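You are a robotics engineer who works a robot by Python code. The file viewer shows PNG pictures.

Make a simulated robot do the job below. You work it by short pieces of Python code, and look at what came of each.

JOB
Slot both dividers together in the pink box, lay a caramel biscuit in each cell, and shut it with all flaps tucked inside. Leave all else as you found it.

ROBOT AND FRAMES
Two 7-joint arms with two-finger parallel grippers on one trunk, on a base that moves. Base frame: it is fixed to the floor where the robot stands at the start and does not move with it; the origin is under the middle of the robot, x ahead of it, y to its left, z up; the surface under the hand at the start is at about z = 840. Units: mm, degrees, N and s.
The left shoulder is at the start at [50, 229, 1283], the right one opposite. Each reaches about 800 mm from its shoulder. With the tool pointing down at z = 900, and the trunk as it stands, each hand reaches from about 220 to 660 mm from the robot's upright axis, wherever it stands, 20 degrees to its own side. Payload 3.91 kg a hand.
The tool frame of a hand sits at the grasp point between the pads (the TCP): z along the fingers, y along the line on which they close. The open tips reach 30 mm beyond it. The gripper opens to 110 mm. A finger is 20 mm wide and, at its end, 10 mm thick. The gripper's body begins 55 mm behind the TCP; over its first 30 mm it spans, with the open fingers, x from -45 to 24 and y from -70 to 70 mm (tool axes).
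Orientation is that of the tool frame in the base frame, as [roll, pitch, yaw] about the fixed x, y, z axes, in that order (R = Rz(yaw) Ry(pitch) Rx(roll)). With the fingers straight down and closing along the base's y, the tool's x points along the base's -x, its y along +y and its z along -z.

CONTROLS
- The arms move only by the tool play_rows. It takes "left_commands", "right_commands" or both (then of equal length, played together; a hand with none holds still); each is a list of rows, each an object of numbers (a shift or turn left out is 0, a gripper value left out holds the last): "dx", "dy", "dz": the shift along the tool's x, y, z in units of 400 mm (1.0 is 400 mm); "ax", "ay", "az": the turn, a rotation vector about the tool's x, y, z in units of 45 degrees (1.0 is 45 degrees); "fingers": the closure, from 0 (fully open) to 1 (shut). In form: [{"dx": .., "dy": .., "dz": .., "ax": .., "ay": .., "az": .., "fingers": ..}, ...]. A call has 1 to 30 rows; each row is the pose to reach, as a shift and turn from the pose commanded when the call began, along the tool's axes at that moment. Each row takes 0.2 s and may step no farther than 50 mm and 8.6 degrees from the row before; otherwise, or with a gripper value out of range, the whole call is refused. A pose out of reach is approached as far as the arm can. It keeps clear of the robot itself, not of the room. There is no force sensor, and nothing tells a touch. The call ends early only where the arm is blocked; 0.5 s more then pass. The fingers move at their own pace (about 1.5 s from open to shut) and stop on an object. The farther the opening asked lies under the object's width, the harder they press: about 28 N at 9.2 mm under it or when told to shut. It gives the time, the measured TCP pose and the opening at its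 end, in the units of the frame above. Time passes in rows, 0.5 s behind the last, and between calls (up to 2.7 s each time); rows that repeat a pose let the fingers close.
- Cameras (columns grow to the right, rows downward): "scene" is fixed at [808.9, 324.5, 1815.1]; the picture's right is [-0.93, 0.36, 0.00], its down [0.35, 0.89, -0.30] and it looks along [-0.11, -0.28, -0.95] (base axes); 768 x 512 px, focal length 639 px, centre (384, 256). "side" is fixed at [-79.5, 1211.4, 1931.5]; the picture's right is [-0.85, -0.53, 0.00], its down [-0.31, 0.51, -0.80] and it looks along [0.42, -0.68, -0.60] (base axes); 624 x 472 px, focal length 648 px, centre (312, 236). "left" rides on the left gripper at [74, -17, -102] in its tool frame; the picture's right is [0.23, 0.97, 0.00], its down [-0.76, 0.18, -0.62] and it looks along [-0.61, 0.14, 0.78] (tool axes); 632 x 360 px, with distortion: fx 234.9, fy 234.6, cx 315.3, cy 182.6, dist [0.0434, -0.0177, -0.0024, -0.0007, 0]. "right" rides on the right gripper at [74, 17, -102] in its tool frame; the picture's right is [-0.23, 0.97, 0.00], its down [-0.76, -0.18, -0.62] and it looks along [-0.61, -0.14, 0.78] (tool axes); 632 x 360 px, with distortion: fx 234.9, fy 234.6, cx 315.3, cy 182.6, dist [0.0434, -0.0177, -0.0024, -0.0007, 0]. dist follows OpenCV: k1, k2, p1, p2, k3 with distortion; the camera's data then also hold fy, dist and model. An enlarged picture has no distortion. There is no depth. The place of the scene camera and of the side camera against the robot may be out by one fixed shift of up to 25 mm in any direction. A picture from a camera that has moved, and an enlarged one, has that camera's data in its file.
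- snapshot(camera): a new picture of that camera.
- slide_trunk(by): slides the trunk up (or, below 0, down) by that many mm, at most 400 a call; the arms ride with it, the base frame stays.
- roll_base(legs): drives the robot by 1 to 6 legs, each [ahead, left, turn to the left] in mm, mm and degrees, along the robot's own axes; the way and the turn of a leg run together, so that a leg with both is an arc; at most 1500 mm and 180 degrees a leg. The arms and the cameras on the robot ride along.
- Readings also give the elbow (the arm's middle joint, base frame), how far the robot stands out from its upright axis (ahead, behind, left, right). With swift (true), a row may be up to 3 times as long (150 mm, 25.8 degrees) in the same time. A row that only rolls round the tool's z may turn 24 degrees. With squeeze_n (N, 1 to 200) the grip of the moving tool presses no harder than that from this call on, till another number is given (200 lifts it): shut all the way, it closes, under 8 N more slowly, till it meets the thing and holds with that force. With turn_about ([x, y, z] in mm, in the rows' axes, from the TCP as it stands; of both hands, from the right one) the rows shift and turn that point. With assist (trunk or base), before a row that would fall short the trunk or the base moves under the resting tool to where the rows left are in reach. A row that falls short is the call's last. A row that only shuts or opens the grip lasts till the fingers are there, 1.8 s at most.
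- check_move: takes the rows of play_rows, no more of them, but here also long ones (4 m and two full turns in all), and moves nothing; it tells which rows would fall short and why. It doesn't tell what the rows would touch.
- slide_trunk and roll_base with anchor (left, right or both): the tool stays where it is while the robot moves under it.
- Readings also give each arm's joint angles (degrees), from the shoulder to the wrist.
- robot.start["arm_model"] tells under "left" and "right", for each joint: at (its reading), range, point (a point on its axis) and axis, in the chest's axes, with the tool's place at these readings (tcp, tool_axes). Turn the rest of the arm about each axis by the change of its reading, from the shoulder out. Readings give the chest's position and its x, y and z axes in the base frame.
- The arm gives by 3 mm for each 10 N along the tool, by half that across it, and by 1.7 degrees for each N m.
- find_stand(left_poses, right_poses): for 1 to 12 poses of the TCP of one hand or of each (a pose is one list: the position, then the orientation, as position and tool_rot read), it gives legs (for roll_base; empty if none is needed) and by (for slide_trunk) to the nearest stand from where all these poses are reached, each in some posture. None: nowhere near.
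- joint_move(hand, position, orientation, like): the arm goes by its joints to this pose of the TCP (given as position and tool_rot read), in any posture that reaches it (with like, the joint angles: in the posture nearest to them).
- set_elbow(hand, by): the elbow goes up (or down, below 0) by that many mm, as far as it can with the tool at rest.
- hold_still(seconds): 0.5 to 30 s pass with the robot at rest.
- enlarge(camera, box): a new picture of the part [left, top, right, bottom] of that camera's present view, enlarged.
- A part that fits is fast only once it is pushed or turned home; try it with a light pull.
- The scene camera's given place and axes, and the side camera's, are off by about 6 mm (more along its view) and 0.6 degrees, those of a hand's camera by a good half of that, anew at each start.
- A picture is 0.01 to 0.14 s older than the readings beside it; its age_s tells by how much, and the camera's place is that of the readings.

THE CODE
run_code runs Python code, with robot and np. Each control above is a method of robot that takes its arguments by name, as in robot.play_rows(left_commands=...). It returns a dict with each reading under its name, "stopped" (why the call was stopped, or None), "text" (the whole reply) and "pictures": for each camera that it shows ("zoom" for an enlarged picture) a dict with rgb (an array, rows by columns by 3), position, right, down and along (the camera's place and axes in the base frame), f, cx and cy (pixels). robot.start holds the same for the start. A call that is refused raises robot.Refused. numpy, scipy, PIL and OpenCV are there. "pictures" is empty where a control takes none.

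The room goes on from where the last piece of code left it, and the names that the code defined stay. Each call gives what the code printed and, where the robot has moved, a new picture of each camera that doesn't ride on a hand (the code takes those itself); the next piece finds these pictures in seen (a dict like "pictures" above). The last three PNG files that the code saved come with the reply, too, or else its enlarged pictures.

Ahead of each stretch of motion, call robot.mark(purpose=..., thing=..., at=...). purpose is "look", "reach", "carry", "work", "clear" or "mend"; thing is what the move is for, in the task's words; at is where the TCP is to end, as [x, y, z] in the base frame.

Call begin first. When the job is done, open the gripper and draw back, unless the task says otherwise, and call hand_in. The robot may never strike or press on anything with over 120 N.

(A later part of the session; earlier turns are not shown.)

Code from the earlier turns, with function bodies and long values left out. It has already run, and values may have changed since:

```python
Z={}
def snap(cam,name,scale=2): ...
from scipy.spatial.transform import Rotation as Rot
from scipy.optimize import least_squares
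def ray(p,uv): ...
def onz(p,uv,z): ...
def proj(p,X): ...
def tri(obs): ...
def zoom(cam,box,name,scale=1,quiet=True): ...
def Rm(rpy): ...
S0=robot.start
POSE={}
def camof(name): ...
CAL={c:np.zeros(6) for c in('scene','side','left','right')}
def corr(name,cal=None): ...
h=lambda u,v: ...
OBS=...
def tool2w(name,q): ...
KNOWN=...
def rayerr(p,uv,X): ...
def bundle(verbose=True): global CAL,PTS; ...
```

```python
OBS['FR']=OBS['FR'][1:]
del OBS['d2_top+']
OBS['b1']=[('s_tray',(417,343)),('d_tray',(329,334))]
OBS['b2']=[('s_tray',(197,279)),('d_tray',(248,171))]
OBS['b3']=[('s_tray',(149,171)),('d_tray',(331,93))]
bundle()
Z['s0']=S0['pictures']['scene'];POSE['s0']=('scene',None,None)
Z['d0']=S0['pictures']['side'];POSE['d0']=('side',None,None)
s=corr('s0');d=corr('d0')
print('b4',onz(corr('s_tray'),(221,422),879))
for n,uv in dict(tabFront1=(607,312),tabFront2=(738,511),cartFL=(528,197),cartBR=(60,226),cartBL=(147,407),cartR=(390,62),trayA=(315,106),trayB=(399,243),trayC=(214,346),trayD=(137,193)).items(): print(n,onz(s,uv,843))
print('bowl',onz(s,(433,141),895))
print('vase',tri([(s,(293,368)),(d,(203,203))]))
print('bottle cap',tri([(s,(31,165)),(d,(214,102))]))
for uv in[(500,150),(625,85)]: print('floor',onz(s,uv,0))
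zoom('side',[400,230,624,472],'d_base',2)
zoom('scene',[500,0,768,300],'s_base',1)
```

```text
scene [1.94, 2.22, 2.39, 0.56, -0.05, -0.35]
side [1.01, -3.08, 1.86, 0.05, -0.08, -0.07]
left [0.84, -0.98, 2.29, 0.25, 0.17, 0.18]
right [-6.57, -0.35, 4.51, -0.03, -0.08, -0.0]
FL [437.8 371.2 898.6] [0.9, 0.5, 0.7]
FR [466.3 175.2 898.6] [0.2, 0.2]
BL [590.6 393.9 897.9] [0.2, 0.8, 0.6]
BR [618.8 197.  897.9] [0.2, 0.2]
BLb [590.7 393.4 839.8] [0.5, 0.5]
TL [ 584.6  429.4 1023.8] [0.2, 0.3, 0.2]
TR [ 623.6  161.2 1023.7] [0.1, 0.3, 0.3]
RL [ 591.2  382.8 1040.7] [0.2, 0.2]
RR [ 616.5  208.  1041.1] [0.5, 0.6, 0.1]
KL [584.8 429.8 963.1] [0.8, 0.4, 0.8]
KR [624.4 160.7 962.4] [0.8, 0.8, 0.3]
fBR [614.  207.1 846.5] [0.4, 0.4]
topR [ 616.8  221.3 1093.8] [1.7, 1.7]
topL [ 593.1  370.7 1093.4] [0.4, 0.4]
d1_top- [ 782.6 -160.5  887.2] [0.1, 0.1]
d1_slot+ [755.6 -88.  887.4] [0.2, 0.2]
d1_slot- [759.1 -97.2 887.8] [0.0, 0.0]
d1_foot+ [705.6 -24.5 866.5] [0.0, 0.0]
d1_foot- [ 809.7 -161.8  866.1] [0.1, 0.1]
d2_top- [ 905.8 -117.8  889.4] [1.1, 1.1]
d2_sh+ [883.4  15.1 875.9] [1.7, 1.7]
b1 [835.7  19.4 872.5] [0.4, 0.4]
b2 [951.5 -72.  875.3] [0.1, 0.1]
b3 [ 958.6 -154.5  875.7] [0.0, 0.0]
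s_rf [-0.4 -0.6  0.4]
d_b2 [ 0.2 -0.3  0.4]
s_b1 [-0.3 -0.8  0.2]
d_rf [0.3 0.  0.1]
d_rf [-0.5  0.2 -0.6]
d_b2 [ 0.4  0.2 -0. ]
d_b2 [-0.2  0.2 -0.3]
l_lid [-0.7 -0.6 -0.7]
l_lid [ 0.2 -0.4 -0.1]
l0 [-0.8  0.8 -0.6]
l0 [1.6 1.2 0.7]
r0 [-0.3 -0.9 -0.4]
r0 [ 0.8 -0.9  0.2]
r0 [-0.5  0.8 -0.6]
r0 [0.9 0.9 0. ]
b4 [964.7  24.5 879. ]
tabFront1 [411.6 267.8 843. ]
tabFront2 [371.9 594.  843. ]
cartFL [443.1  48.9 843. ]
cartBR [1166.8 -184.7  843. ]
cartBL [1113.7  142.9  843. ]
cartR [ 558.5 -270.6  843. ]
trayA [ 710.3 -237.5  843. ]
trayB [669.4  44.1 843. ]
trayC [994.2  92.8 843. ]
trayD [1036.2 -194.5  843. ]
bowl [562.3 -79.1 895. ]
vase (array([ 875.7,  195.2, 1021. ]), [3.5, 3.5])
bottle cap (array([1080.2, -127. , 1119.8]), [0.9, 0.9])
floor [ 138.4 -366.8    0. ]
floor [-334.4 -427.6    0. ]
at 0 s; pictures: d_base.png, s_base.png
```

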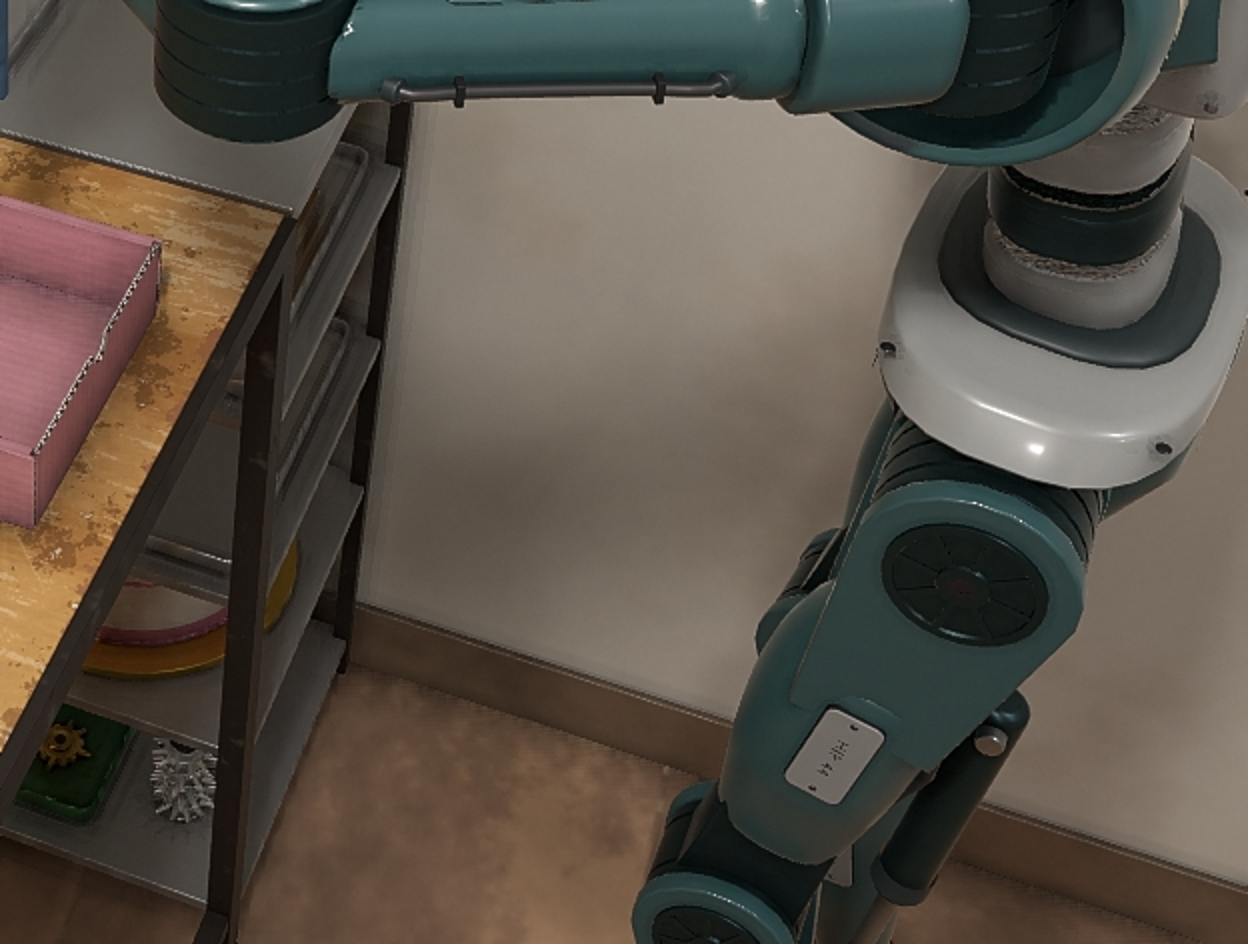

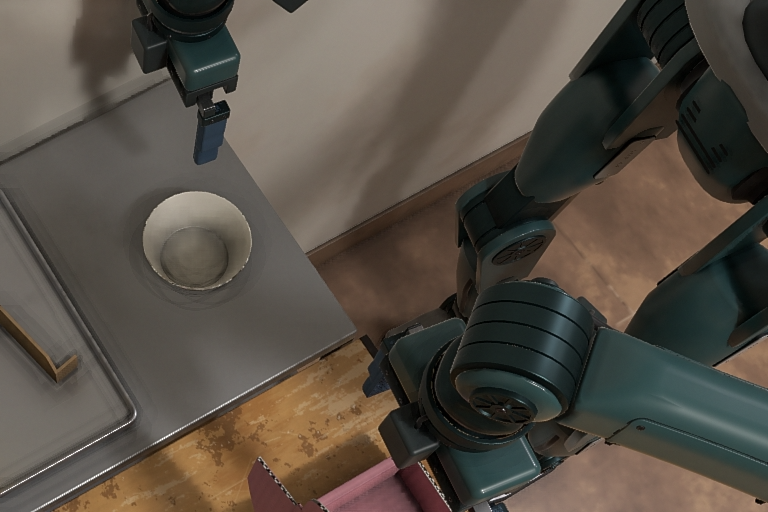

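```python
def reg(name,cam,st=None):
    st=st or ST
    POSE[name]=(cam,None,None) if cam in('scene','side') else (cam,np.array(st[cam+'_position']),Rm(st[cam+'_tool_rot']))
ST=S0
_zoom=zoom;_snap=snap
def zoom(cam,box,name,scale=1):
    p=_zoom(cam,box,name,scale); reg(name,cam); return p
def snap(cam,name,scale=2):
    p=_snap(cam,name,scale); reg(name,cam); return p
def onplane(p,uv,P0,n):
    o,d=ray(p,uv); n=np.array(n,float); return o+d*((np.array(P0)-o)@n)/(d@n)
ang=np.degrees(np.arctan2(-((PTS['BL']+PTS['FL'])-(PTS['BR']+PTS['FR']))[0],((PTS['BL']+PTS['FL'])-(PTS['BR']+PTS['FR']))[1]))
print('box yaw',ang, np.degrees(np.arctan2(*(PTS['BL']+PTS['BR']-PTS['FL']-PTS['FR'])[[1,0]])))
BC=(PTS['BL']+PTS['FL']+PTS['BR']+PTS['FR'])/4; BC[2]=0
RB=Rm([0,0,ang])
tob=lambda X:(np.array(X)-BC)@RB
frb=lambda q:BC+RB@np.array(q,float)
for k in PTS: print(k,tob(PTS[k]))
p=corr('l_lid'); n=RB[:,0]; P0=(PTS['TL']+PTS['TR'])/2-1.5*n
for uv in[(303,160),(265,162),(240,170),(210,185),(170,212),(112,262),(60,415),(268,487),(272,470),(290,290),(858,203),(900,218),(980,262),(1073,326),(850,235),(890,280),(790,541),(560,530),(740,187),(330,158)]:
    print(uv,tob(onplane(p,h(*uv),P0,n)))
p=corr('l_box')
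for uv in[(326,48),(293,607),(1072,124),(842,650),(312,45),(1090,120),(500,55),(502,40),(900,100),(902,85)]: print('rim',uv,tob(onz(p,h(*uv),898)))
for uv in[(303,535),(786,566),(945,115),(325,55)]: print('floor',uv,tob(onz(p,h(*uv),843)))
zoom('right',[390,90,580,240],'r_f',2); zoom('left',[50,100,250,260],'l_f',2)
```

```text
box yaw 8.206688975135105 8.294282130424817
FL [-77.2  98.9 898.6]
FR [-77.  -99.1 898.6]
BL [ 77.2  99.6 897.9]
BR [ 77.  -99.4 897.9]
BLb [ 77.2  99.1 839.8]
TL [  76.3  135.5 1023.8]
TR [  76.6 -135.5 1023.7]
RL [  76.1   88.5 1040.7]
RR [  76.3  -88.1 1041.1]
KL [ 76.6 135.9 963.1]
KR [  77.4 -136.   962.4]
fBR [ 73.7 -88.6 846.5]
topR [  78.5  -75.  1093.8]
topL [  76.3   76.3 1093.4]
d1_top- [ 188.1 -476.6  887.2]
d1_slot+ [ 171.7 -401.   887.4]
d1_slot- [ 173.8 -410.6  887.8]
d1_foot+ [ 131.3 -330.9  866.5]
d1_foot- [ 214.7 -481.8  866.1]
d2_top- [ 316.1 -451.9  889.4]
d2_sh+ [ 313.  -317.1  875.9]
b1 [ 266.4 -306.1  872.5]
b2 [ 367.9 -413.1  875.3]
b3 [ 363.2 -495.7  875.7]
(303, 160) [ 75.  -87.1 904.4]
(265, 162) [ 75.  -99.  907.5]
(240, 170) [  75.  -106.3  913.5]
(210, 185) [  75.  -114.4  923.5]
(170, 212) [  75.  -123.9  939.8]
(112, 262) [  75.  -135.4  966. ]
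(60, 415) [  75.  -135.1 1024.2]
(268, 487) [  75.   -87.4 1041.6]
(272, 470) [  75.   -86.9 1036.8]
(290, 290) [ 75.  -87.  972.9]
(858, 203) [ 75.   95.7 905.2]
(900, 218) [ 75.  106.7 912.7]
(980, 262) [ 75.  122.4 935.1]
(1073, 326) [ 75.  135.  964.6]
(850, 235) [ 75.   85.2 925.2]
(890, 280) [ 75.   88.3 948.2]
(790, 541) [  75.    24.  1048.1]
(560, 530) [  75.   -25.7 1048.7]
(740, 187) [ 75.   57.3 900.6]
(330, 158) [ 75.  -78.5 901.9]
rim (326, 48) [-72.4 -87.9 898. ]
rim (293, 607) [ 74.6 -89.3 898. ]
rim (1072, 124) [-72.8  91.3 898. ]
rim (842, 650) [ 75.1  92.2 898. ]
rim (312, 45) [-72.7 -91.1 898. ]
rim (1090, 120) [-73.9  95.1 898. ]
rim (500, 55) [-74.5 -47.6 898. ]
rim (502, 40) [-77.3 -47.6 898. ]
rim (900, 100) [-73.9  48.2 898. ]
rim (902, 85) [-76.8  47.5 898. ]
floor (303, 535) [ 75.8 -88.7 843. ]
floor (786, 566) [ 72.8  90.9 843. ]
floor (945, 115) [-69.   87.2 843. ]
floor (325, 55) [-67.9 -89.6 843. ]
at 0 s; pictures: r_f.png, l_f.png
```

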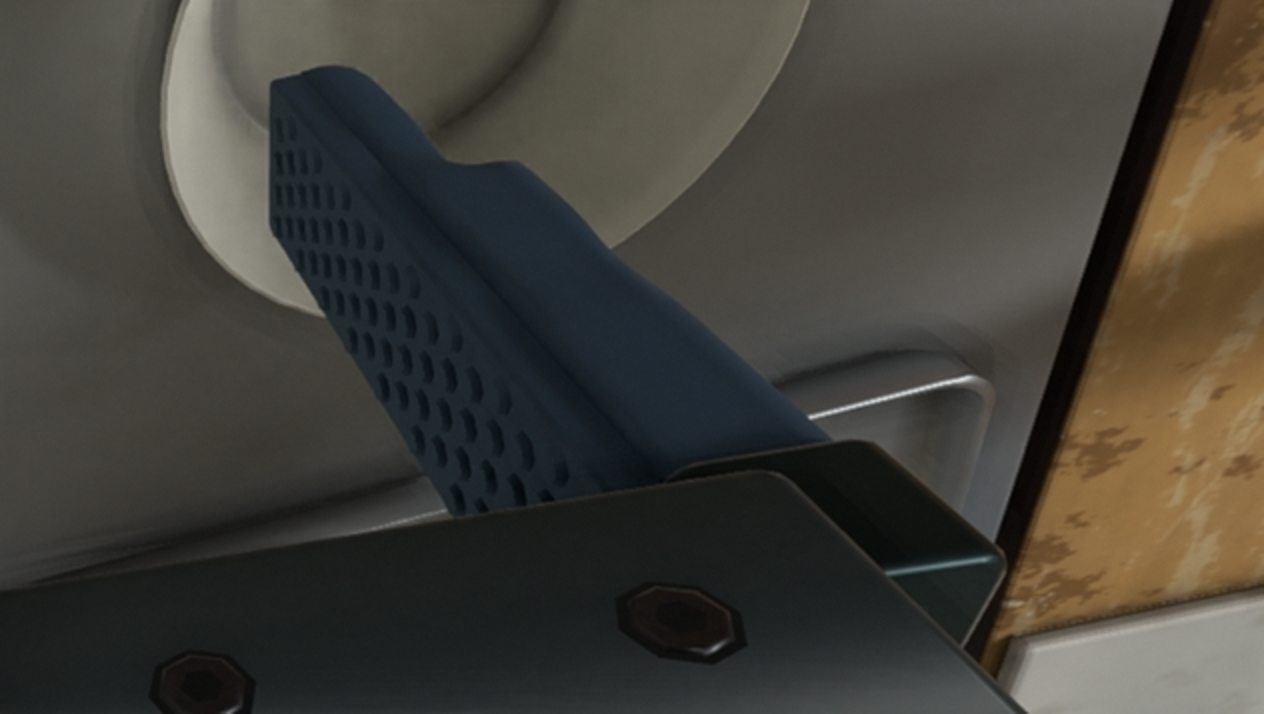

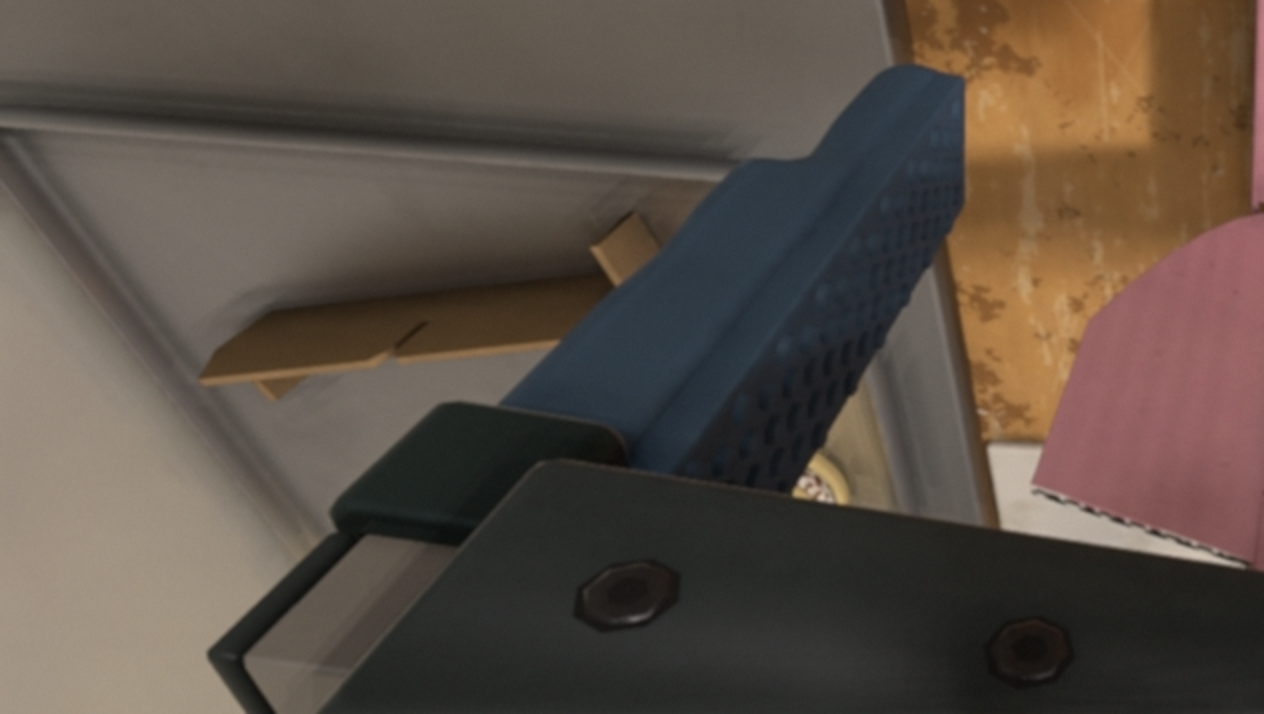

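```python
def intool(name,uv,axis,val):
    p=corr(name); _,t,R=POSE[name]; n=R[:,axis]; return (onplane(p,uv,t+n*val,n)-t)@R
for uv in[(963,78),(895,66),(812,155),(745,162),(640,270),(500,403),(690,470)]: print('L',uv,intool('l_f',h(*uv),0,10))
for uv in[(445,403),(333,515),(620,430)]: print('Lh',uv,intool('l_f',h(*uv),0,13))
print('rail',intool('l_f',h(540,462),0,24), intool('l0',h(990,513),0,24),intool('l0',h(1088,655),0,24))
for uv in[(271,82),(350,68),(445,160),(520,162),(612,250),(830,440)]: print('R',uv,intool('r_f',h(*uv),0,10))
print('rail',intool('r_f',h(780,475),0,24),intool('r0',h(230,503),0,24),intool('r0',h(120,640),0,24))
print('R tips',intool('r_f',h(271,82),1,55),intool('r_f',h(271,228),1,55),'L tips',intool('l_f',h(963,78),1,-55),intool('l_f',h(963,203),1,-55))
# dividers
p=corr('s_d1')
a=PTS['d1_top-'];b=onz(p,(527,396),887.4);print('d1 top ends',a,b,np.linalg.norm(a-b),np.degrees(np.arctan2(*(b-a)[[1,0]])))
n=np.cross(b-a,[0,0,1]);n/=np.linalg.norm(n);t=(b-a)/np.linalg.norm(b-a);m=(a+b)/2;print('mid',m,n)
for uv in[(203,66),(190,72),(208,115),(523,398),(556,452),(557,481),(351,218),(358,233),(364,258),(372,266),(370,247),(373,241)]:
    X=onplane(p,uv,m+1.5*n,n);print(uv,round((X-m)@t,1),round(X[2],1))
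p=corr('l_d1')
for uv in[(174,514),(203,461),(300,392),(890,323),(478,481),(508,462),(572,413),(584,412),(524,476),(520,462)]:
    X=onplane(p,h(*uv),m-1.5*n,n);print('l',uv,round((X-m)@t,1),round(X[2],1))
p=corr('s_d2')
a2=onz(p,(251,56),887.4);b2=onz(p,(474,459),887.4);print('d2',a2,b2,onz(p,(342,227),887.4),np.linalg.norm(a2-b2),np.degrees(np.arctan2(*(b2-a2)[[1,0]])))
n2=np.cross(b2-a2,[0,0,1]);n2/=np.linalg.norm(n2);t2=(b2-a2)/np.linalg.norm(b2-a2);m2=onz(p,(342,227),887.4)
p=corr('d_d2')
for uv in[(433,53),(459,93),(463,170),(223,283),(208,374),(215,458),(340,236),(335,241),(336,305),(348,305),(342,293)]:
    X=onplane(p,uv,m2-1.5*n2,n2);print('d',uv,round((X-m2)@t2,1),round(X[2],1))
p=corr('s_d2')
print('biscuit dia',np.linalg.norm(onz(p,(46,280),872)-onz(p,(260,280),872)))
```

```text
L (963, 78) [ 10.  -55.7  29.1]
L (895, 66) [ 10.  -63.8  28.4]
L (812, 155) [ 10.  -64.2   4. ]
L (745, 162) [ 10.  -69.4   0.1]
L (640, 270) [ 10.  -69.3 -20.4]
L (500, 403) [ 10.  -69.8 -38.8]
L (690, 470) [ 10.  -54.8 -42.4]
Lh (445, 403) [ 13.  -70.5 -42.4]
Lh (333, 515) [ 13.  -70.2 -53.2]
Lh (620, 430) [ 13.  -59.1 -42.4]
rail [ 24.  -54.3 -55.9] [ 24.   50.5 -54.6] [ 24.   50.5 -74.9]
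R (271, 82) [10.  55.1 28.9]
R (350, 68) [10.  63.6 28.1]
R (445, 160) [10.  64.   3.9]
R (520, 162) [10.  69.4  0.8]
R (612, 250) [ 10.   69.  -15.7]
R (830, 440) [ 10.   69.5 -40.7]
rail [ 24.   53.7 -56. ] [ 24.  -52.9 -55.3] [ 24.  -53.5 -73.9]
R tips [10.2 55.  28.4] [-8.5 55.  27.8] L tips [ 11.2 -55.   26.8] [ -7.  -55.   26.8]
d1 top ends [ 782.6 -160.5  887.2] [731.9 -26.  887.4] 143.80342380527685 110.66191682764646
mid [757.3 -93.3 887.3] [ 0.9  0.4 -0. ]
(203, 66) -72.3 885.7
(190, 72) -83.0 865.8
(208, 115) -80.2 840.2
(523, 398) 72.0 888.5
(556, 452) 84.9 869.6
(557, 481) 83.3 841.0
(351, 218) -4.2 888.5
(358, 233) -2.2 881.0
(364, 258) -2.4 862.2
(372, 266) 1.3 862.6
(370, 247) 3.0 879.6
(373, 241) 5.7 888.6
l (174, 514) -71.1 887.5
l (203, 461) -83.3 867.8
l (300, 392) -83.3 842.6
l (890, 323) 56.9 842.8
l (478, 481) -3.6 888.0
l (508, 462) -1.7 882.1
l (572, 413) -0.3 865.5
l (584, 412) 2.5 865.7
l (524, 476) 6.5 888.0
l (520, 462) 1.3 882.6
d2 [ 905.3 -119.5  887.4] [885.1  12.6 887.4] [897.5 -62.7 887.4] 133.563506669534 98.72685712628048
d (433, 53) -53.0 890.5
d (459, 93) -66.1 870.8
d (463, 170) -66.1 847.2
d (223, 283) 61.8 891.9
d (208, 374) 72.3 871.8
d (215, 458) 72.0 846.6
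d (340, 236) 1.7 868.5
d (335, 241) 4.4 868.7
d (336, 305) 6.0 850.4
d (348, 305) -0.2 846.5
d (342, 293) 2.5 851.8
biscuit dia 58.63633829559011
at 0 s; pictures: none, as the robot has not moved
```

```python
p=corr('d_base')
for nm,uv in dict(hip=(965,583),knee=(722,945),kneefront=(634,915),thighfront=(728,760),pelvisfront=(880,350)).items():
    print(nm,[onplane(p,h(*uv),[0,y,0],[0,1,0]) for y in(0,100,150,190)])
p=corr('s_base')
for nm,uv in dict(rknee=(517,248),rkneefront=(458,215),rkf2=(480,235)).items():
    print(nm,[onplane(p,uv,[0,y,0],[0,1,0]) for y in(-50,-100,-150)])
zoom('scene',[520,150,700,330],'s_lh',1)
zoom('side',[280,130,380,260],'d_lh',2)
zoom('side',[360,100,460,200],'d_rh',2)
```

```text
Traceback (most recent call last):
  File "code11", line 2, in <module>
    p=corr('d_base')
  File "code7", line 15, in corr
    p=dict(Z[name]); cam,t,R=POSE[name]; c=cal[cam]
                             ~~~~^^^^^^
KeyError: 'd_base'
at 0 s; pictures: none, as the robot has not moved
```

```python
reg('d_base','side');reg('s_base','scene')
p=corr('d_base')
for nm,uv in dict(hip=(965,583),knee=(722,945),kneefront=(634,915),thighfront=(728,760),pelvisfront=(880,350)).items():
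    print(nm,[onplane(p,h(*uv),[0,y,0],[0,1,0]) for y in(0,100,150,190)])
p=corr('s_base')
for nm,uv in dict(rknee=(517,248),rkneefront=(458,215),rkf2=(480,235)).items():
    print(nm,[onplane(p,uv,[0,y,0],[0,1,0]) for y in(-50,-100,-150)])
zoom('scene',[520,150,700,330],'s_lh',2)
zoom('side',[280,130,380,260],'d_lh',2)
zoom('side',[360,100,460,200],'d_rh',2)
```

```text
hip [array([-18. ,   0. , 705.2]), array([-23. , 100. , 806.8]), array([-25.5, 150. , 857.6]), array([-27.5, 190. , 898.3])]
knee [array([ 63.7,   0. , 252. ]), array([ 51.9, 100. , 391.1]), array([ 46. , 150. , 460.7]), array([ 41.3, 190. , 516.4])]
kneefront [array([130.6,   0. , 237.7]), array([113.3, 100. , 378. ]), array([104.7, 150. , 448.2]), array([ 97.7, 190. , 504.3])]
thighfront [array([ 92.7,   0. , 451.9]), array([ 78.6, 100. , 574.5]), array([ 71.5, 150. , 635.8]), array([ 65.8, 190. , 684.8])]
pelvisfront [array([ 67.3,   0. , 863.3]), array([ 55.2, 100. , 951.8]), array([ 49.2, 150. , 996.1]), array([  44.4,  190. , 1031.5])]
rknee [array([126.4, -50. , 612.2]), array([  35.5, -100. ,  452.2]), array([ -55.3, -150. ,  292.2])]
rkneefront [array([268.8, -50. , 793.3]), array([ 196.9, -100. ,  657.4]), array([ 124.9, -150. ,  521.4])]
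rkf2 [array([211.7, -50. , 707.4]), array([ 132.1, -100. ,  560. ]), array([  52.6, -150. ,  412.7])]
at 0 s; pictures: s_lh.png, d_lh.png, d_rh.png
```

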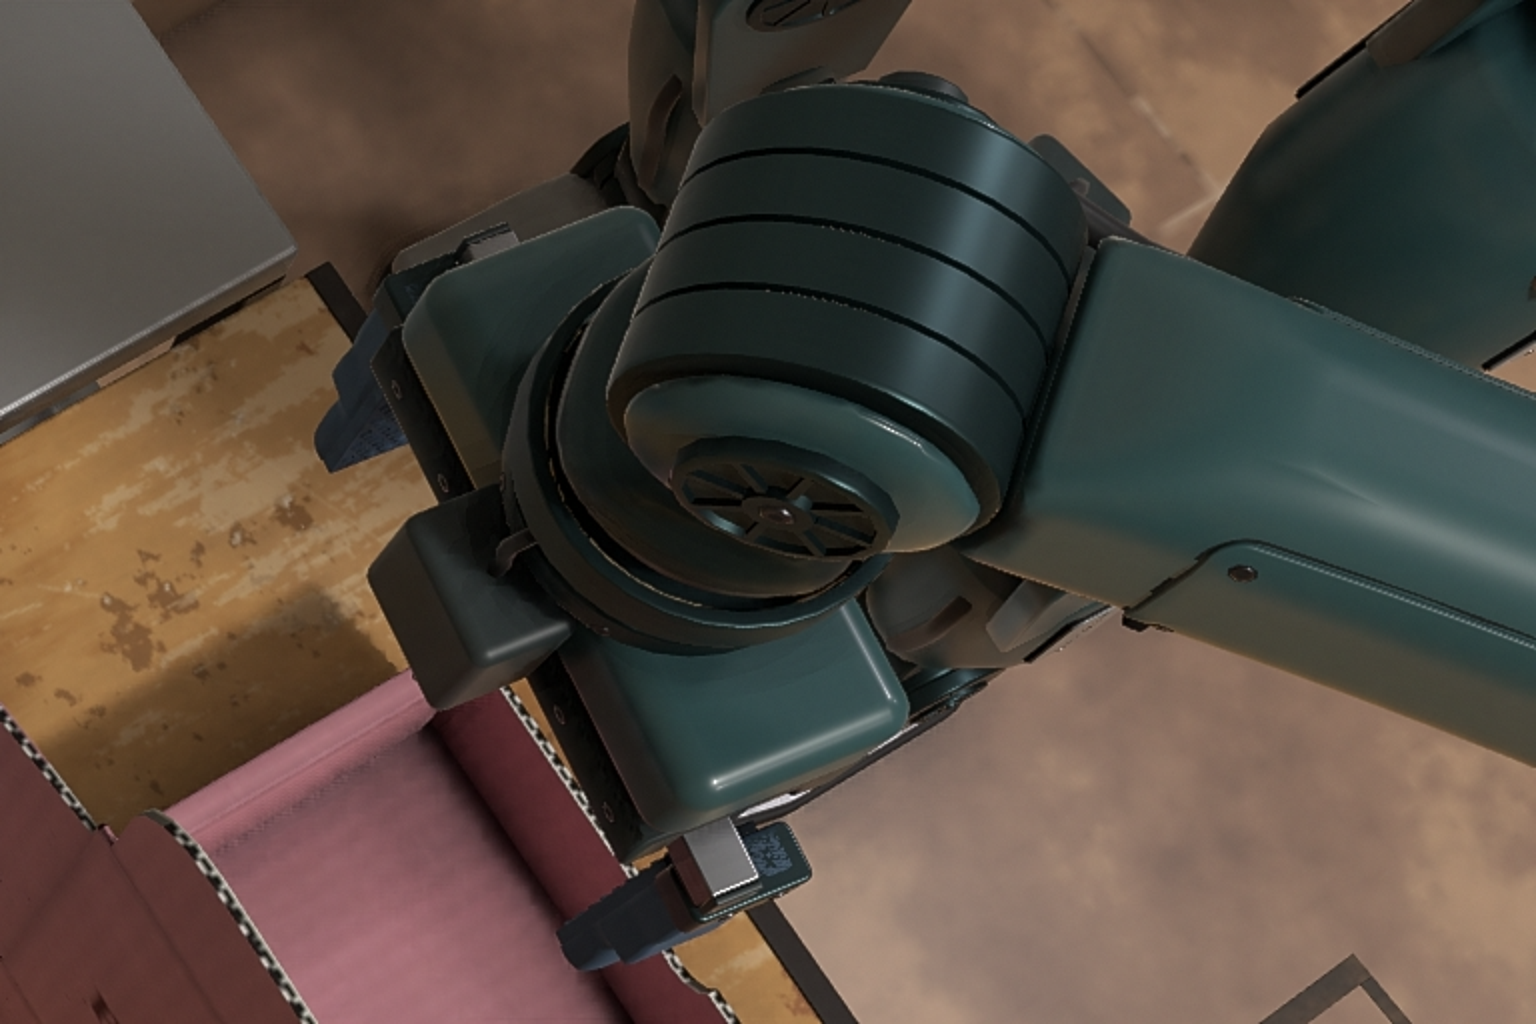

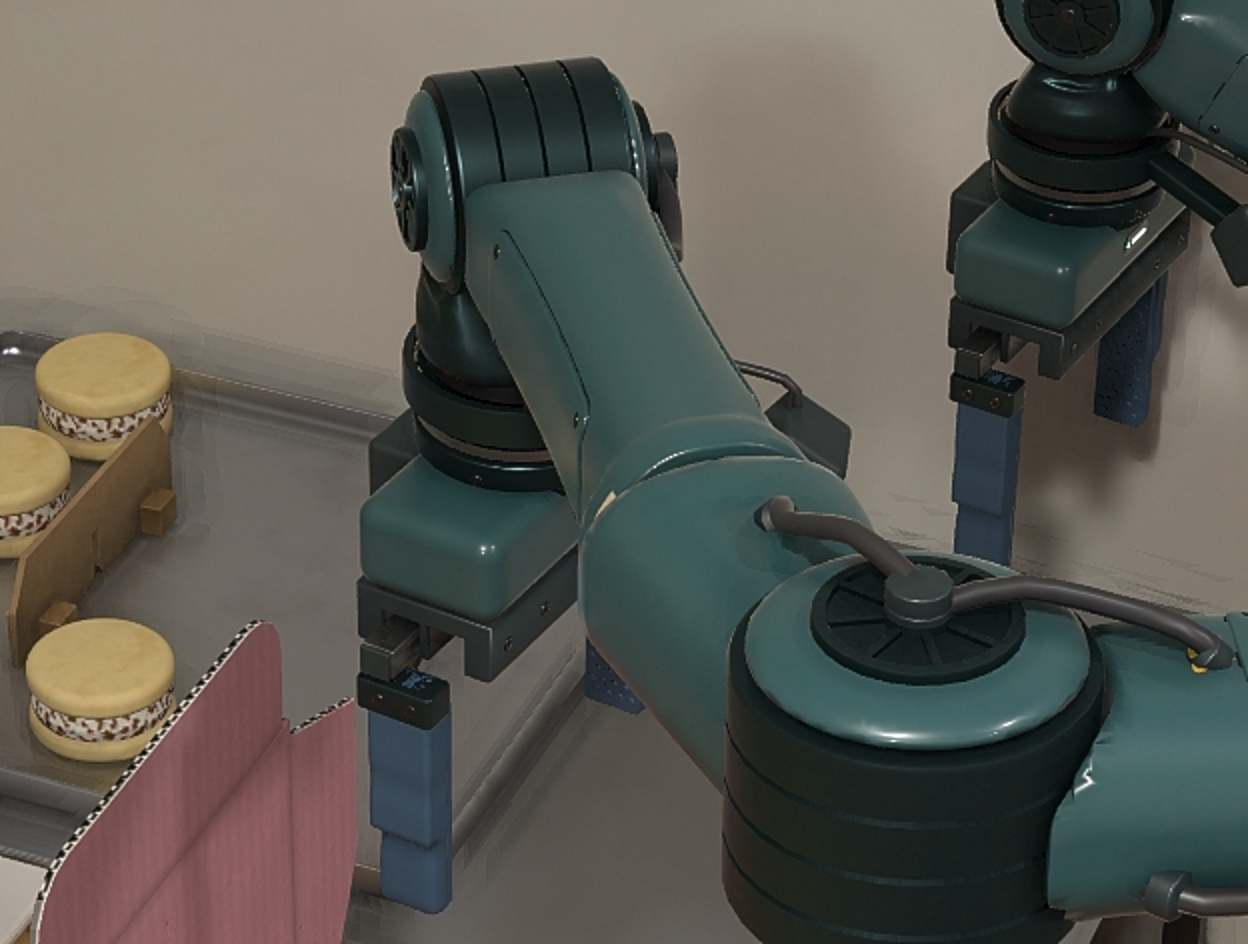

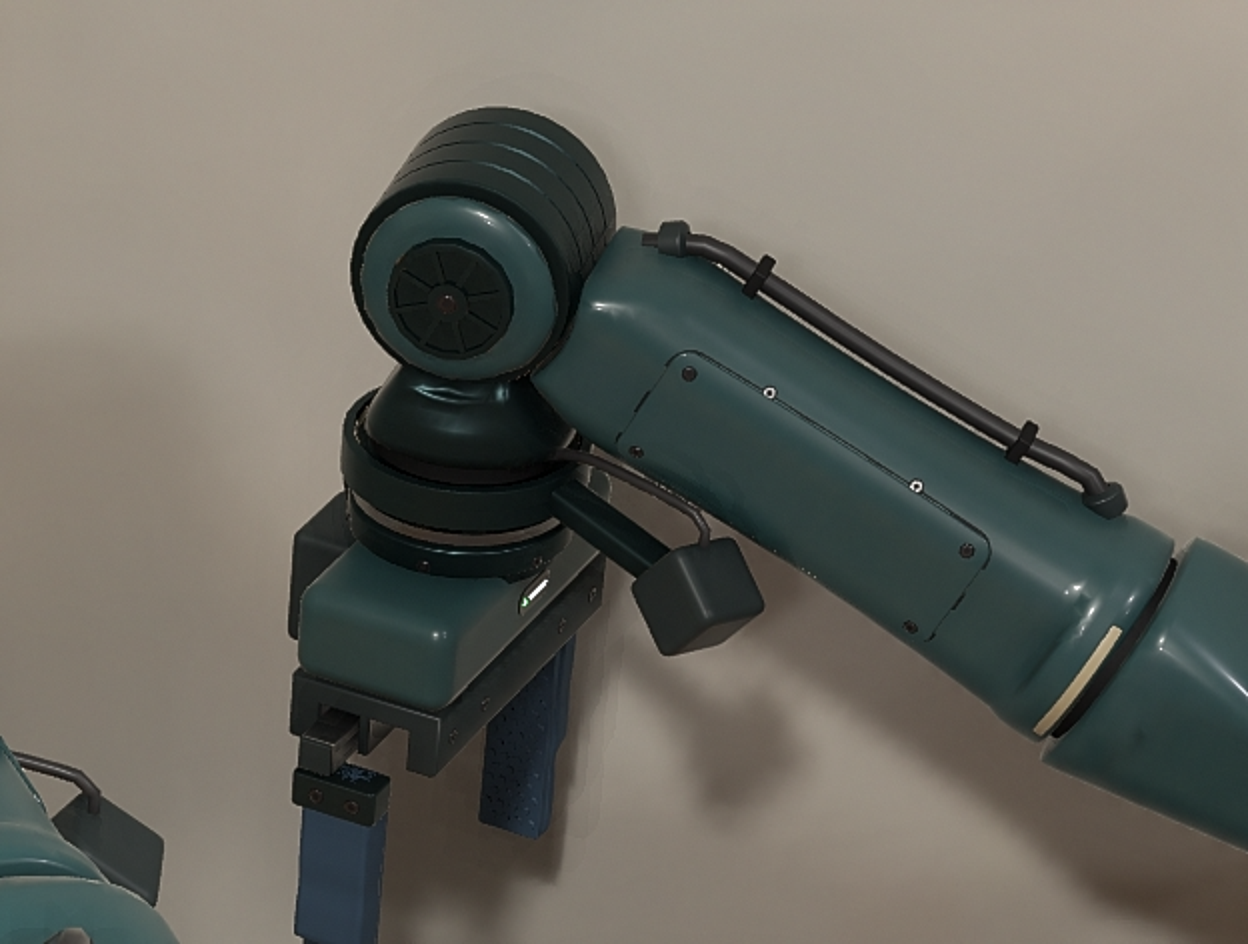

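```python
print('toe',onz(corr('s_lh'),h(390,265),30),onz(corr('s_lh'),h(470,215),50))
AM=robot.start['arm_model']
def fk(hand,q,full=False):
    m=AM[hand]; R=np.eye(3); t=np.zeros(3); pts=[]
    for i in range(7):
        a=np.array(m['axis'][i]);a=a/np.linalg.norm(a);p=np.array(m['point'][i])
        pts.append(R@p+t)
        Ri=Rot.from_rotvec(a*np.radians(q[i]-m['at'][i])).as_matrix()
        t=t+R@(p-Ri@p); R=R@Ri
    T=R@np.array(m['tcp'])+t; RT=R@np.array(m['tool_axes']).T
    return (T,RT,pts) if full else (T,RT)
def rpy(R): return Rot.from_matrix(R).as_euler('xyz',degrees=True)
def Rz(a): return Rm([0,0,a])
def Ry(a): return Rm([0,a,0])
def Rx(a): return Rm([a,0,0])
RD=np.diag([-1.,1,-1])
def Rtool(yaw,tilt=0): return Rz(yaw)@Ry(-tilt)@RD   # tilt>0: fingers point forward-down
print(Rtool(0,20)[:,2])
def pose(P,R): return [float(x) for x in P]+[float(x) for x in rpy(R)]
b4=onz(corr('s_tray'),(221,422),874);print(b4)
for tilt in(0,15,25):
    ps=[pose([964,24,890],Rtool(8,tilt)),pose([958,-154,890],Rtool(0,tilt))]
    r=robot.find_stand(right_poses=ps); print(tilt,r['text'])
    ps+= [pose(frb([-35,43,890]),Rtool(8,tilt)),pose(frb([35,43,890]),Rtool(8,tilt))]
    r=robot.find_stand(right_poses=ps); print(tilt,'+box',r['text'])
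```

```text
toe [  92.3 -166.9   30. ] [  48.9 -171.3   50. ]
[ 0.3  0.  -0.9]
[965.5  22.9 874. ]
0 legs: None
by: None
0 +box legs: None
by: None
15 legs: None
by: None
15 +box legs: None
by: None
25 legs: None
by: None
25 +box legs: None
by: None
at 0 s; pictures: scene, side
```

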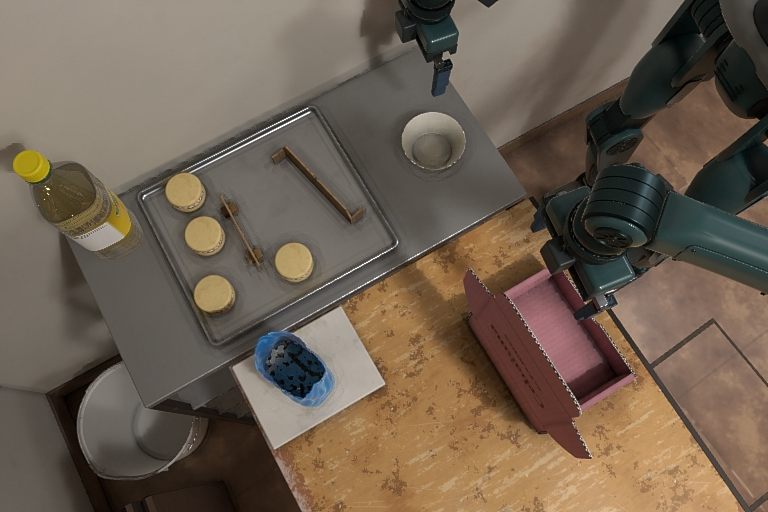

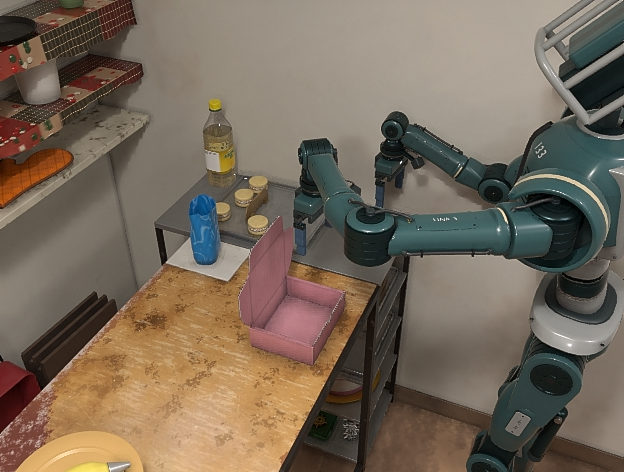

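```python
import time
for P,tilt in[([757,-93,895],0),([836,19,890],0),([836,19,890],20),([897,-60,900],15),([897,-60,900],30),([964,24,890],20),([964,24,890],35),([964,24,890],50),([958,-154,890],20),([958,-154,890],35),([958,-154,890],50)]:
    t0=time.time();r=robot.find_stand(right_poses=[pose(P,Rtool(8,tilt))]); print(P,tilt,r['text'].replace('\n',' | '),round(time.time()-t0,1))
```

```text
[757, -93, 895] 0 legs: [[75.0, 0.0, 0.0], [0.0, 0.0, 60.0]] | by: -100.0 0.4
[836, 19, 890] 0 legs: [[75.0, 75.0, 0.0], [0.0, 0.0, 60.0]] | by: -200.0 0.4
[836, 19, 890] 20 legs: [[75.0, 75.0, 0.0], [0.0, 0.0, 60.0]] | by: -100.0 0.4
[897, -60, 900] 15 legs: [[75.0, 0.0, 0.0], [0.0, 0.0, 60.0]] | by: -200.0 0.4
[897, -60, 900] 30 legs: [[75.0, 0.0, 0.0], [0.0, 0.0, 60.0]] | by: -200.0 0.4
[964, 24, 890] 20 legs: None | by: None 0.5
[964, 24, 890] 35 legs: [[75.0, 75.0, 0.0], [0.0, 0.0, 60.0]] | by: -200.0 0.4
[964, 24, 890] 50 legs: [[75.0, 75.0, 0.0], [0.0, 0.0, 60.0]] | by: -200.0 0.4
[958, -154, 890] 20 legs: None | by: None 0.4
[958, -154, 890] 35 legs: [[75.0, 0.0, 0.0], [0.0, 0.0, 60.0]] | by: -200.0 0.4
[958, -154, 890] 50 legs: [[75.0, 0.0, 0.0], [0.0, 0.0, 60.0]] | by: -200.0 0.4
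at 0 s; pictures: scene, side
```

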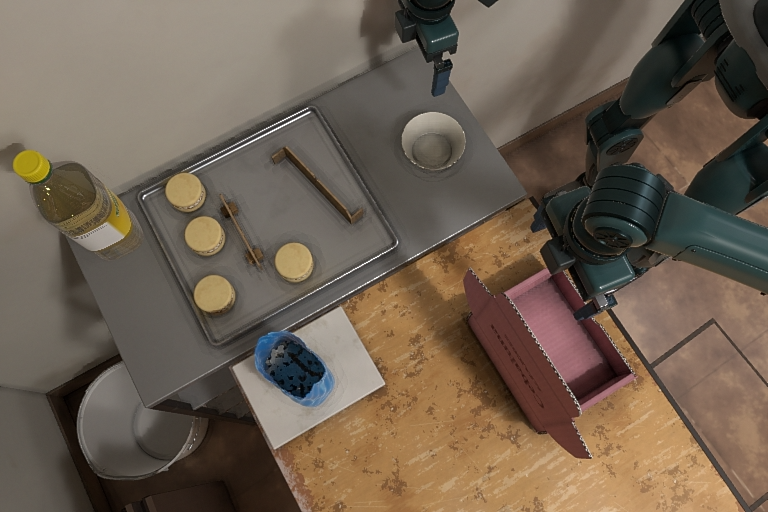

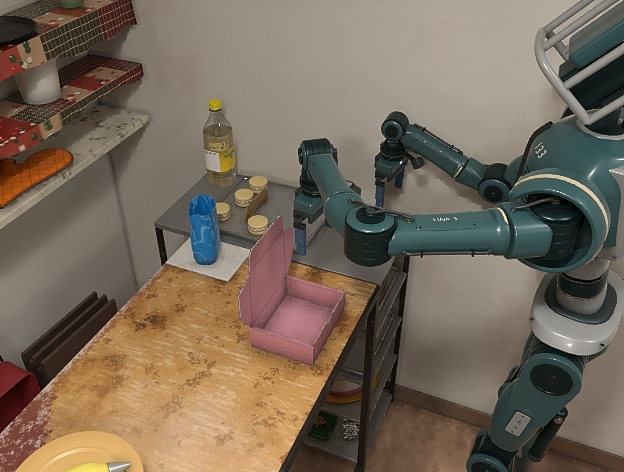

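```python
uvz=lambda X:np.array(X)@RB
p=corr('d_base')
print('cart leg foot',uvz(onz(p,h(343,672),0)),'skirting',uvz(onz(p,h(700,775),0)),uvz(onz(p,h(400,680),0)))
print('table leg',[uvz(onplane(p,h(*uv),RB@[0,0,0],RB[:,1])) for uv in[(292,218),(238,940)]],uvz(onz(p,h(238,944),0)))
print('cart low corner',uvz(onplane(p,h(350,640),RB@[0,-345,0],RB[:,1])),uvz(onplane(p,h(402,168),RB@[0,-345,0],RB[:,1])))
from scipy.spatial.transform import Slerp
from scipy.ndimage import gaussian_filter1d
CMD={k:(np.array(S0[k+'_position']),Rm(S0[k+'_tool_rot'])) for k in('left','right')}
OPEN={'left':110.,'right':110.}
def meas(hand,st=None):
    st=st or ST; return np.array(st[hand+'_position'],float),Rm(st[hand+'_tool_rot'])
def angle(Ra,Rb): return np.degrees(np.linalg.norm(Rot.from_matrix(Ra.T@Rb).as_rotvec()))
def mkpath(hand,wps,smooth=0.45,start=None):
    """wps: dicts P,R,o(opening),v(mm/row),w(deg/row),n(rows)"""
    P0,R0=start or CMD[hand]; Ps=[P0];Rs=[R0];Os=[OPEN[hand]];T=[0.]
    for w in wps:
        P=np.array(w.get('P',Ps[-1]),float);R=w.get('R',Rs[-1]);o=w.get('o',Os[-1])
        n=w.get('n') or max(np.linalg.norm(P-Ps[-1])/w.get('v',40),angle(Rs[-1],R)/w.get('w',7.5),0.5)
        Ps.append(P);Rs.append(R);Os.append(o);T.append(T[-1]+n)
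    T=np.array(T);pad=1.5*smooth;N=int(np.ceil(T[-1]+2*pad-1e-6));K=20
    T=T*(N-2*pad)/T[-1]+pad
    tt=np.arange(-3*K,(N+3)*K+1)/K;tc=np.clip(tt,T[0],T[-1])
    P=np.stack([np.interp(tc,T,np.array(Ps)[:,i]) for i in range(3)],1);O=np.interp(tc,T,Os)
    Q=Slerp(T,Rot.from_matrix(np.array(Rs)))(tc).as_quat()
    for i in range(1,len(Q)):
        if Q[i]@Q[i-1]<0:Q[i]*=-1
    if smooth>0: P=gaussian_filter1d(P,smooth*K,axis=0,mode='nearest');Q=gaussian_filter1d(Q,smooth*K,axis=0,mode='nearest')
    out=[(P[(3+i)*K],Rot.from_quat(Q[(3+i)*K]).as_matrix(),O[(3+i)*K]) for i in range(1,N+1)]
    out[-1]=(Ps[-1],Rs[-1],Os[-1]); return out
def torows(hand,path,start=None):
    P0,R0=start or CMD[hand];rows=[]
    for P,R,o in path:
        d=R0.T@(P-P0)/400;a=np.degrees(Rot.from_matrix(R0.T@R).as_rotvec())/45
        rows.append(dict(dx=float(d[0]),dy=float(d[1]),dz=float(d[2]),ax=float(a[0]),ay=float(a[1]),az=float(a[2]),fingers=float(np.clip(1-o/110,0,1))))
    return rows
def show(r,hands=('left','right')):
    print('t',r['time_s'],'stopped',r['stopped'],'base',r['robot x, y, heading'],'chest z',r['chest position'][2],'out',r['stands out'])
    for k in hands:
        P,R=meas(k,r);print(' ',k,P,r[k+'_tool_rot'],'open',r[k+'_opening'],'err',P-CMD[k][0],round(angle(R,CMD[k][1]),2),'| box',tob(P),'elbow uv',uvz(r[k+'_elbow']),'q',r[k+'_joint angles'])
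LOG=[]
def play(left=None,right=None,**kw):
    global ST
    paths={k:list(v) for k,v in(('left',left),('right',right)) if v}
    N=max(len(v) for v in paths.values())
    for k in paths: paths[k]+= [paths[k][-1]]*(N-len(paths[k]))
    nch=int(np.ceil(N/30));sz=int(np.ceil(N/nch))
    for i in range(0,N,sz):
        args={k+'_commands':torows(k,v[i:i+sz]) for k,v in paths.items()}
        before=ST;r=robot.play_rows(**args,**kw);ST=r;LOG.append((before,{k:v[i:i+sz] for k,v in paths.items()},r))
        for k,v in paths.items():
            e=v[i:i+sz][-1];CMD[k]=(e[0],e[1]);OPEN[k]=e[2]
        if r['stopped']:
            print('STOPPED',r['text']);break
    show(r,paths.keys());return r
def check(left=None,right=None):
    paths={k:v for k,v in(('left',left),('right',right)) if v}
    N=max(len(v) for v in paths.values());idx=np.unique(np.linspace(0,N-1,min(N,30)).round().astype(int))
    r=robot.check_move(**{k+'_commands':torows(k,[v[min(i,len(v)-1)] for i in idx]) for k,v in paths.items()});print(r['text']);return r
def chest(st=None):
    st=st or ST; return np.array(st['chest position'],float),Rz(st['robot x, y, heading'][2])
def ikstep(hand,q,P,R,ch,iters=12):
    c,Rc=ch;Pt=Rc.T@(P-c);Rt=Rc.T@R;q=np.array(q,float);rg=np.array(AM[hand]['range'])
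    for _ in range(iters):
        T,RT=fk(hand,q);e=np.r_[Pt-T,Rot.from_matrix(Rt@RT.T).as_rotvec()*200]
        if np.linalg.norm(e)<0.05:break
        J=np.zeros((6,7))
        for j in range(7):
            dq=q.copy();dq[j]+=0.01;T2,R2=fk(hand,dq);J[:,j]=np.r_[T2-T,Rot.from_matrix(R2@RT.T).as_rotvec()*200]/0.01
        free=np.ones(7,bool)
        for _2 in range(3):
            Jf=J*free;d=Jf.T@np.linalg.solve(Jf@Jf.T+0.01*np.eye(6),e)
            bad=free&(((q<=rg[:,0]+1e-6)&(d<0))|((q>=rg[:,1]-1e-6)&(d>0)))
            if not bad.any():break
            free&=~bad
        q=np.clip(q+d*min(1,8/max(abs(d).max(),1e-9)),rg[:,0],rg[:,1])
    T,RT,pts=fk(hand,q,True);return q,np.linalg.norm(Pt-T),c+Rc@pts[3]
def simul(hand,path,q=None,ch=None,every=3):
    q=np.array(q if q is not None else ST[hand+'_joint angles']);ch=ch or chest()
    for i,(P,R,o) in enumerate(path):
        q,e,el=ikstep(hand,q,P,R,ch)
        if every and(i%every==0 or i==len(path)-1):print(i,'tcp uv',uvz(P),'q',q.round(0),'err',round(e,1),'elbow uv',uvz(el).round(0))
    return q
D1=np.array([757.3,-92.9,887.4])
tgt=Rz(-3)@(D1-[134,9.5,0])+[-1.1,.5,0];tgt[2]=975
pr=mkpath('right',[dict(P=tgt,R=Rtool(107.7),o=36)])
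pl=mkpath('left',[dict(P=[375,225,1084],n=len(pr)-2)])
print(len(pr),len(pl));q=simul('right',pr);ql=simul('left',pl,every=7)
for hd in range(3,69,5):
    q,e,el=ikstep('right',q,np.array([D1[0],D1[1],975]),Rtool(110.7),(np.array([134,9.5,1282.5]),Rz(hd)));print(hd,q.round(0),round(e,1),uvz(el).round(0))
qB=q
check(pl,pr)
```

```text
cart leg foot [ 446.6 -341.5    0. ] skirting [ 111.1 -358.8    0. ] [ 394.1 -353.9    0. ]
table leg [array([435.4,   0. , 848.8]), array([432.6,   0. ,  48.4])] [440.  -27.4   0. ]
cart low corner [ 444.1 -345.    43.7] [ 444.9 -345.   622.5]
16 16
0 tcp uv [ 503.5 -266.1  970. ] q [  39.    2.  -10.   77.    9. -115.    7.] err 0.0 elbow uv [ 223. -273. 1053.]
3 tcp uv [ 521.5 -256.8  971.1] q [  43.    4.  -16.   71.   14. -112.  -10.] err 0.0 elbow uv [ 237. -282. 1068.]
6 tcp uv [ 539.7 -247.3  972.1] q [  47.    5.  -21.   65.   19. -108.  -29.] err 0.0 elbow uv [ 252. -287. 1086.]
9 tcp uv [ 558.  -237.8  973.1] q [  52.    5.  -26.   57.   24. -104.  -49.] err 0.0 elbow uv [ 267. -287. 1106.]
12 tcp uv [ 576.3 -228.3  974.2] q [  57.    4.  -30.   49.   27. -100.  -70.] err 0.0 elbow uv [ 282. -281. 1128.]
15 tcp uv [ 590.5 -220.9  975. ] q [ 61.   2. -33.  41.  30. -96. -88.] err 0.0 elbow uv [ 295. -272. 1149.]
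0 tcp uv [ 548.5  134.9 1084. ] q [  89.   40.  -91.   86.  -91.   89. -134.] err 0.0 elbow uv [ 356.  366. 1279.]
7 tcp uv [ 477.9  151.6 1084. ] q [  89.   50.  -91.  106.  -91.   89. -125.] err 0.0 elbow uv [ 326.  412. 1280.]
14 tcp uv [ 407.2  168.2 1084. ] q [  89.   59.  -91.  122.  -91.   89. -116.] err 0.0 elbow uv [ 294.  447. 1280.]
15 tcp uv [ 403.3  169.2 1084. ] q [  89.   59.  -91.  123.  -91.   89. -116.] err 0.0 elbow uv [ 292.  449. 1280.]
3 [ 62.   2. -33.  40.  30. -96. -88.] 0.0 [ 443. -265. 1150.]
8 [  56.    9.  -31.   52.   31. -101.  -85.] 0.0 [ 449. -279. 1127.]
13 [  52.   16.  -28.   61.   32. -104.  -83.] 0.0 [ 455. -290. 1110.]
18 [  47.   23.  -24.   68.   34. -106.  -81.] 0.0 [ 461. -299. 1097.]
23 [  41.   29.  -19.   75.   36. -108.  -79.] 0.0 [ 466. -307. 1088.]
28 [  35.   35.  -14.   80.   38. -109.  -77.] 0.0 [ 471. -314. 1082.]
33 [  28.   40.   -7.   85.   41. -109.  -75.] 0.0 [ 475. -322. 1080.]
38 [  19.   45.    0.   90.   45. -109.  -73.] 0.0 [ 478. -329. 1081.]
43 [   8.   48.   10.   93.   48. -108.  -72.] 0.0 [ 479. -334. 1084.]
48 [  -3.   50.   22.   97.   50. -108.  -72.] 0.0 [ 479. -334. 1087.]
53 [ -14.   48.   34.   99.   50. -108.  -73.] 0.0 [ 476. -329. 1086.]
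58 [ -23.   45.   45.  101.   50. -108.  -75.] 0.0 [ 472. -319. 1083.]
63 [ -29.   41.   55.  102.   50. -109.  -78.] 0.0 [ 468. -306. 1081.]
68 [ -35.   36.   64.  102.   50. -109.  -81.] 0.0 [ 463. -293. 1080.]
every row is in reach
at 0 s; pictures: scene, side
```

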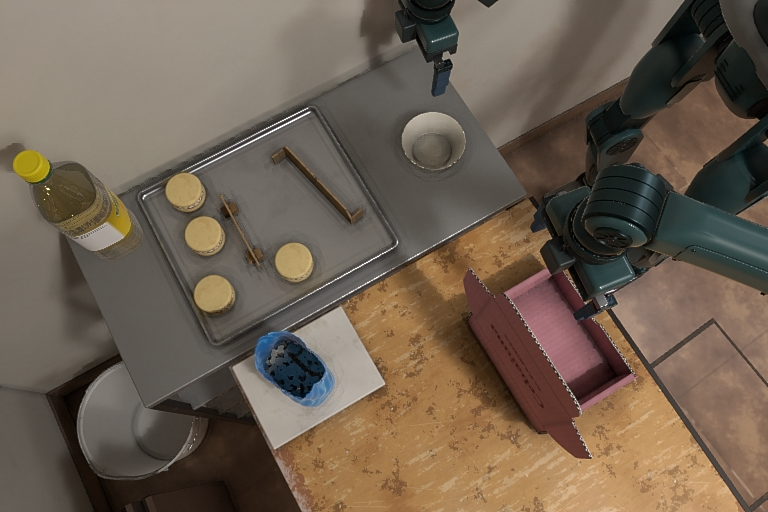

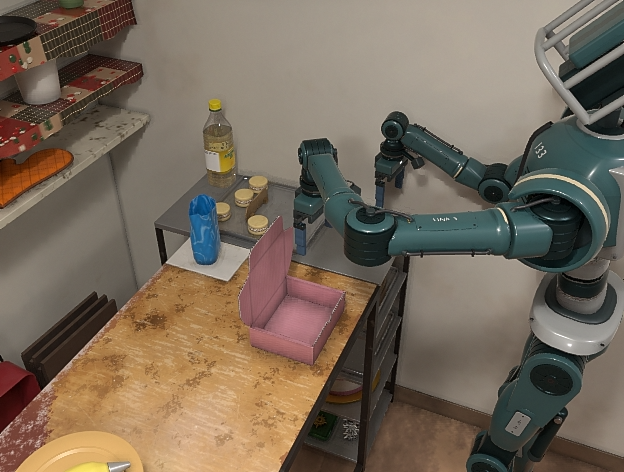

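```python
def line_vz(obs):
    A=[];b=[]
    for n,uv in obs:
        o,d=ray(corr(n),uv);o=uvz(o);d=uvz(d);nn=np.array([d[2],-d[1]]);nn/=np.linalg.norm(nn);A.append(nn);b.append(nn@o[1:])
    return np.linalg.lstsq(np.array(A),np.array(b),rcond=None)[0]
print('skirt top',line_vz([('d_base',h(400,616)),('d_base',h(700,722)),('d_base',h(1200,886)),('s_base',(306,252)),('s_base',(525,135))]))
print('skirt foot',line_vz([('d_base',h(400,682)),('d_base',h(700,778)),('s_base',(320,272)),('s_base',(455,202))]))
def trial(u0,v0,hB,hF,zh=960):
    b=RB@[u0,v0,0];P=np.array([D1[0],D1[1],zh])
    tgt=Rz(-hB)@(P-b)+[-1.1,.5,0]
    pr=mkpath('right',[dict(P=tgt,R=Rtool(110.7-hB),o=36)]);q=simul('right',pr,every=0);m=[]
    for hd in np.linspace(hB,hF,14):
        q,e,el=ikstep('right',q,P,Rtool(110.7),(b+[0,0,1282.5],Rz(hd)));m.append(uvz(el)[1])
        if hd==hB:print('  first',q.round(0),round(e,1),'tgt v',uvz(tgt)[1].round())
    sh=uvz(b+Rz(hF)@[50,-229,0]);print(u0,v0,hB,hF,'min elbow v',round(min(m)),'end',q.round(0),uvz(el).round(0),'shoulder',sh.round(0),'b3,b4',np.hypot(*(np.array([[928,-286],[959,-115]])-sh[:2]).T).round())
trial(128,-10,3,68);trial(128,30,3,68);trial(128,30,0,58);trial(128,50,0,58);trial(128,50,0,63)
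```

```text
skirt top [-374.9   54.5]
skirt foot [-338.9   18.2]
  first [ 63.  -0. -33.  33.  29. -92. -90.] 0.0 tgt v -221.0
128 -10 3 68 min elbow v -334 end [ -36.   37.   62.  100.   50. -105.  -81.] [ 459. -295. 1084.] shoulder [351. -82.   0.] b3,b4 [612. 609.]
  first [ 63.   4. -32.  35.  30. -92. -93.] 0.0 tgt v -261.0
128 30 3 68 min elbow v -314 end [ -39.   36.   67.   96.   51. -104.  -87.] [ 449. -266. 1091.] shoulder [351. -42.   0.] b3,b4 [626. 612.]
  first [ 68.  -2. -33.  22.  29. -87. -96.] 0.0 tgt v -229.0
128 30 0 58 min elbow v -312 end [ -27.   45.   49.   96.   51. -104.  -81.] [ 456. -291. 1090.] shoulder [335. -80.   0.] b3,b4 [628. 625.]
  first [ 68.  -1. -32.  22.  29. -87. -98.] 0.0 tgt v -249.0
128 50 0 58 min elbow v -301 end [ -29.   45.   52.   94.   51. -103.  -84.] [ 451. -277. 1093.] shoulder [335. -60.   0.] b3,b4 [635. 626.]
  first [ 68.  -1. -32.  22.  29. -87. -98.] 0.0 tgt v -249.0
128 50 0 63 min elbow v -301 end [ -35.   40.   61.   94.   51. -104.  -87.] [ 448. -263. 1092.] shoulder [344. -41.   0.] b3,b4 [633. 619.]
at 0 s; pictures: none, as the robot has not moved
```

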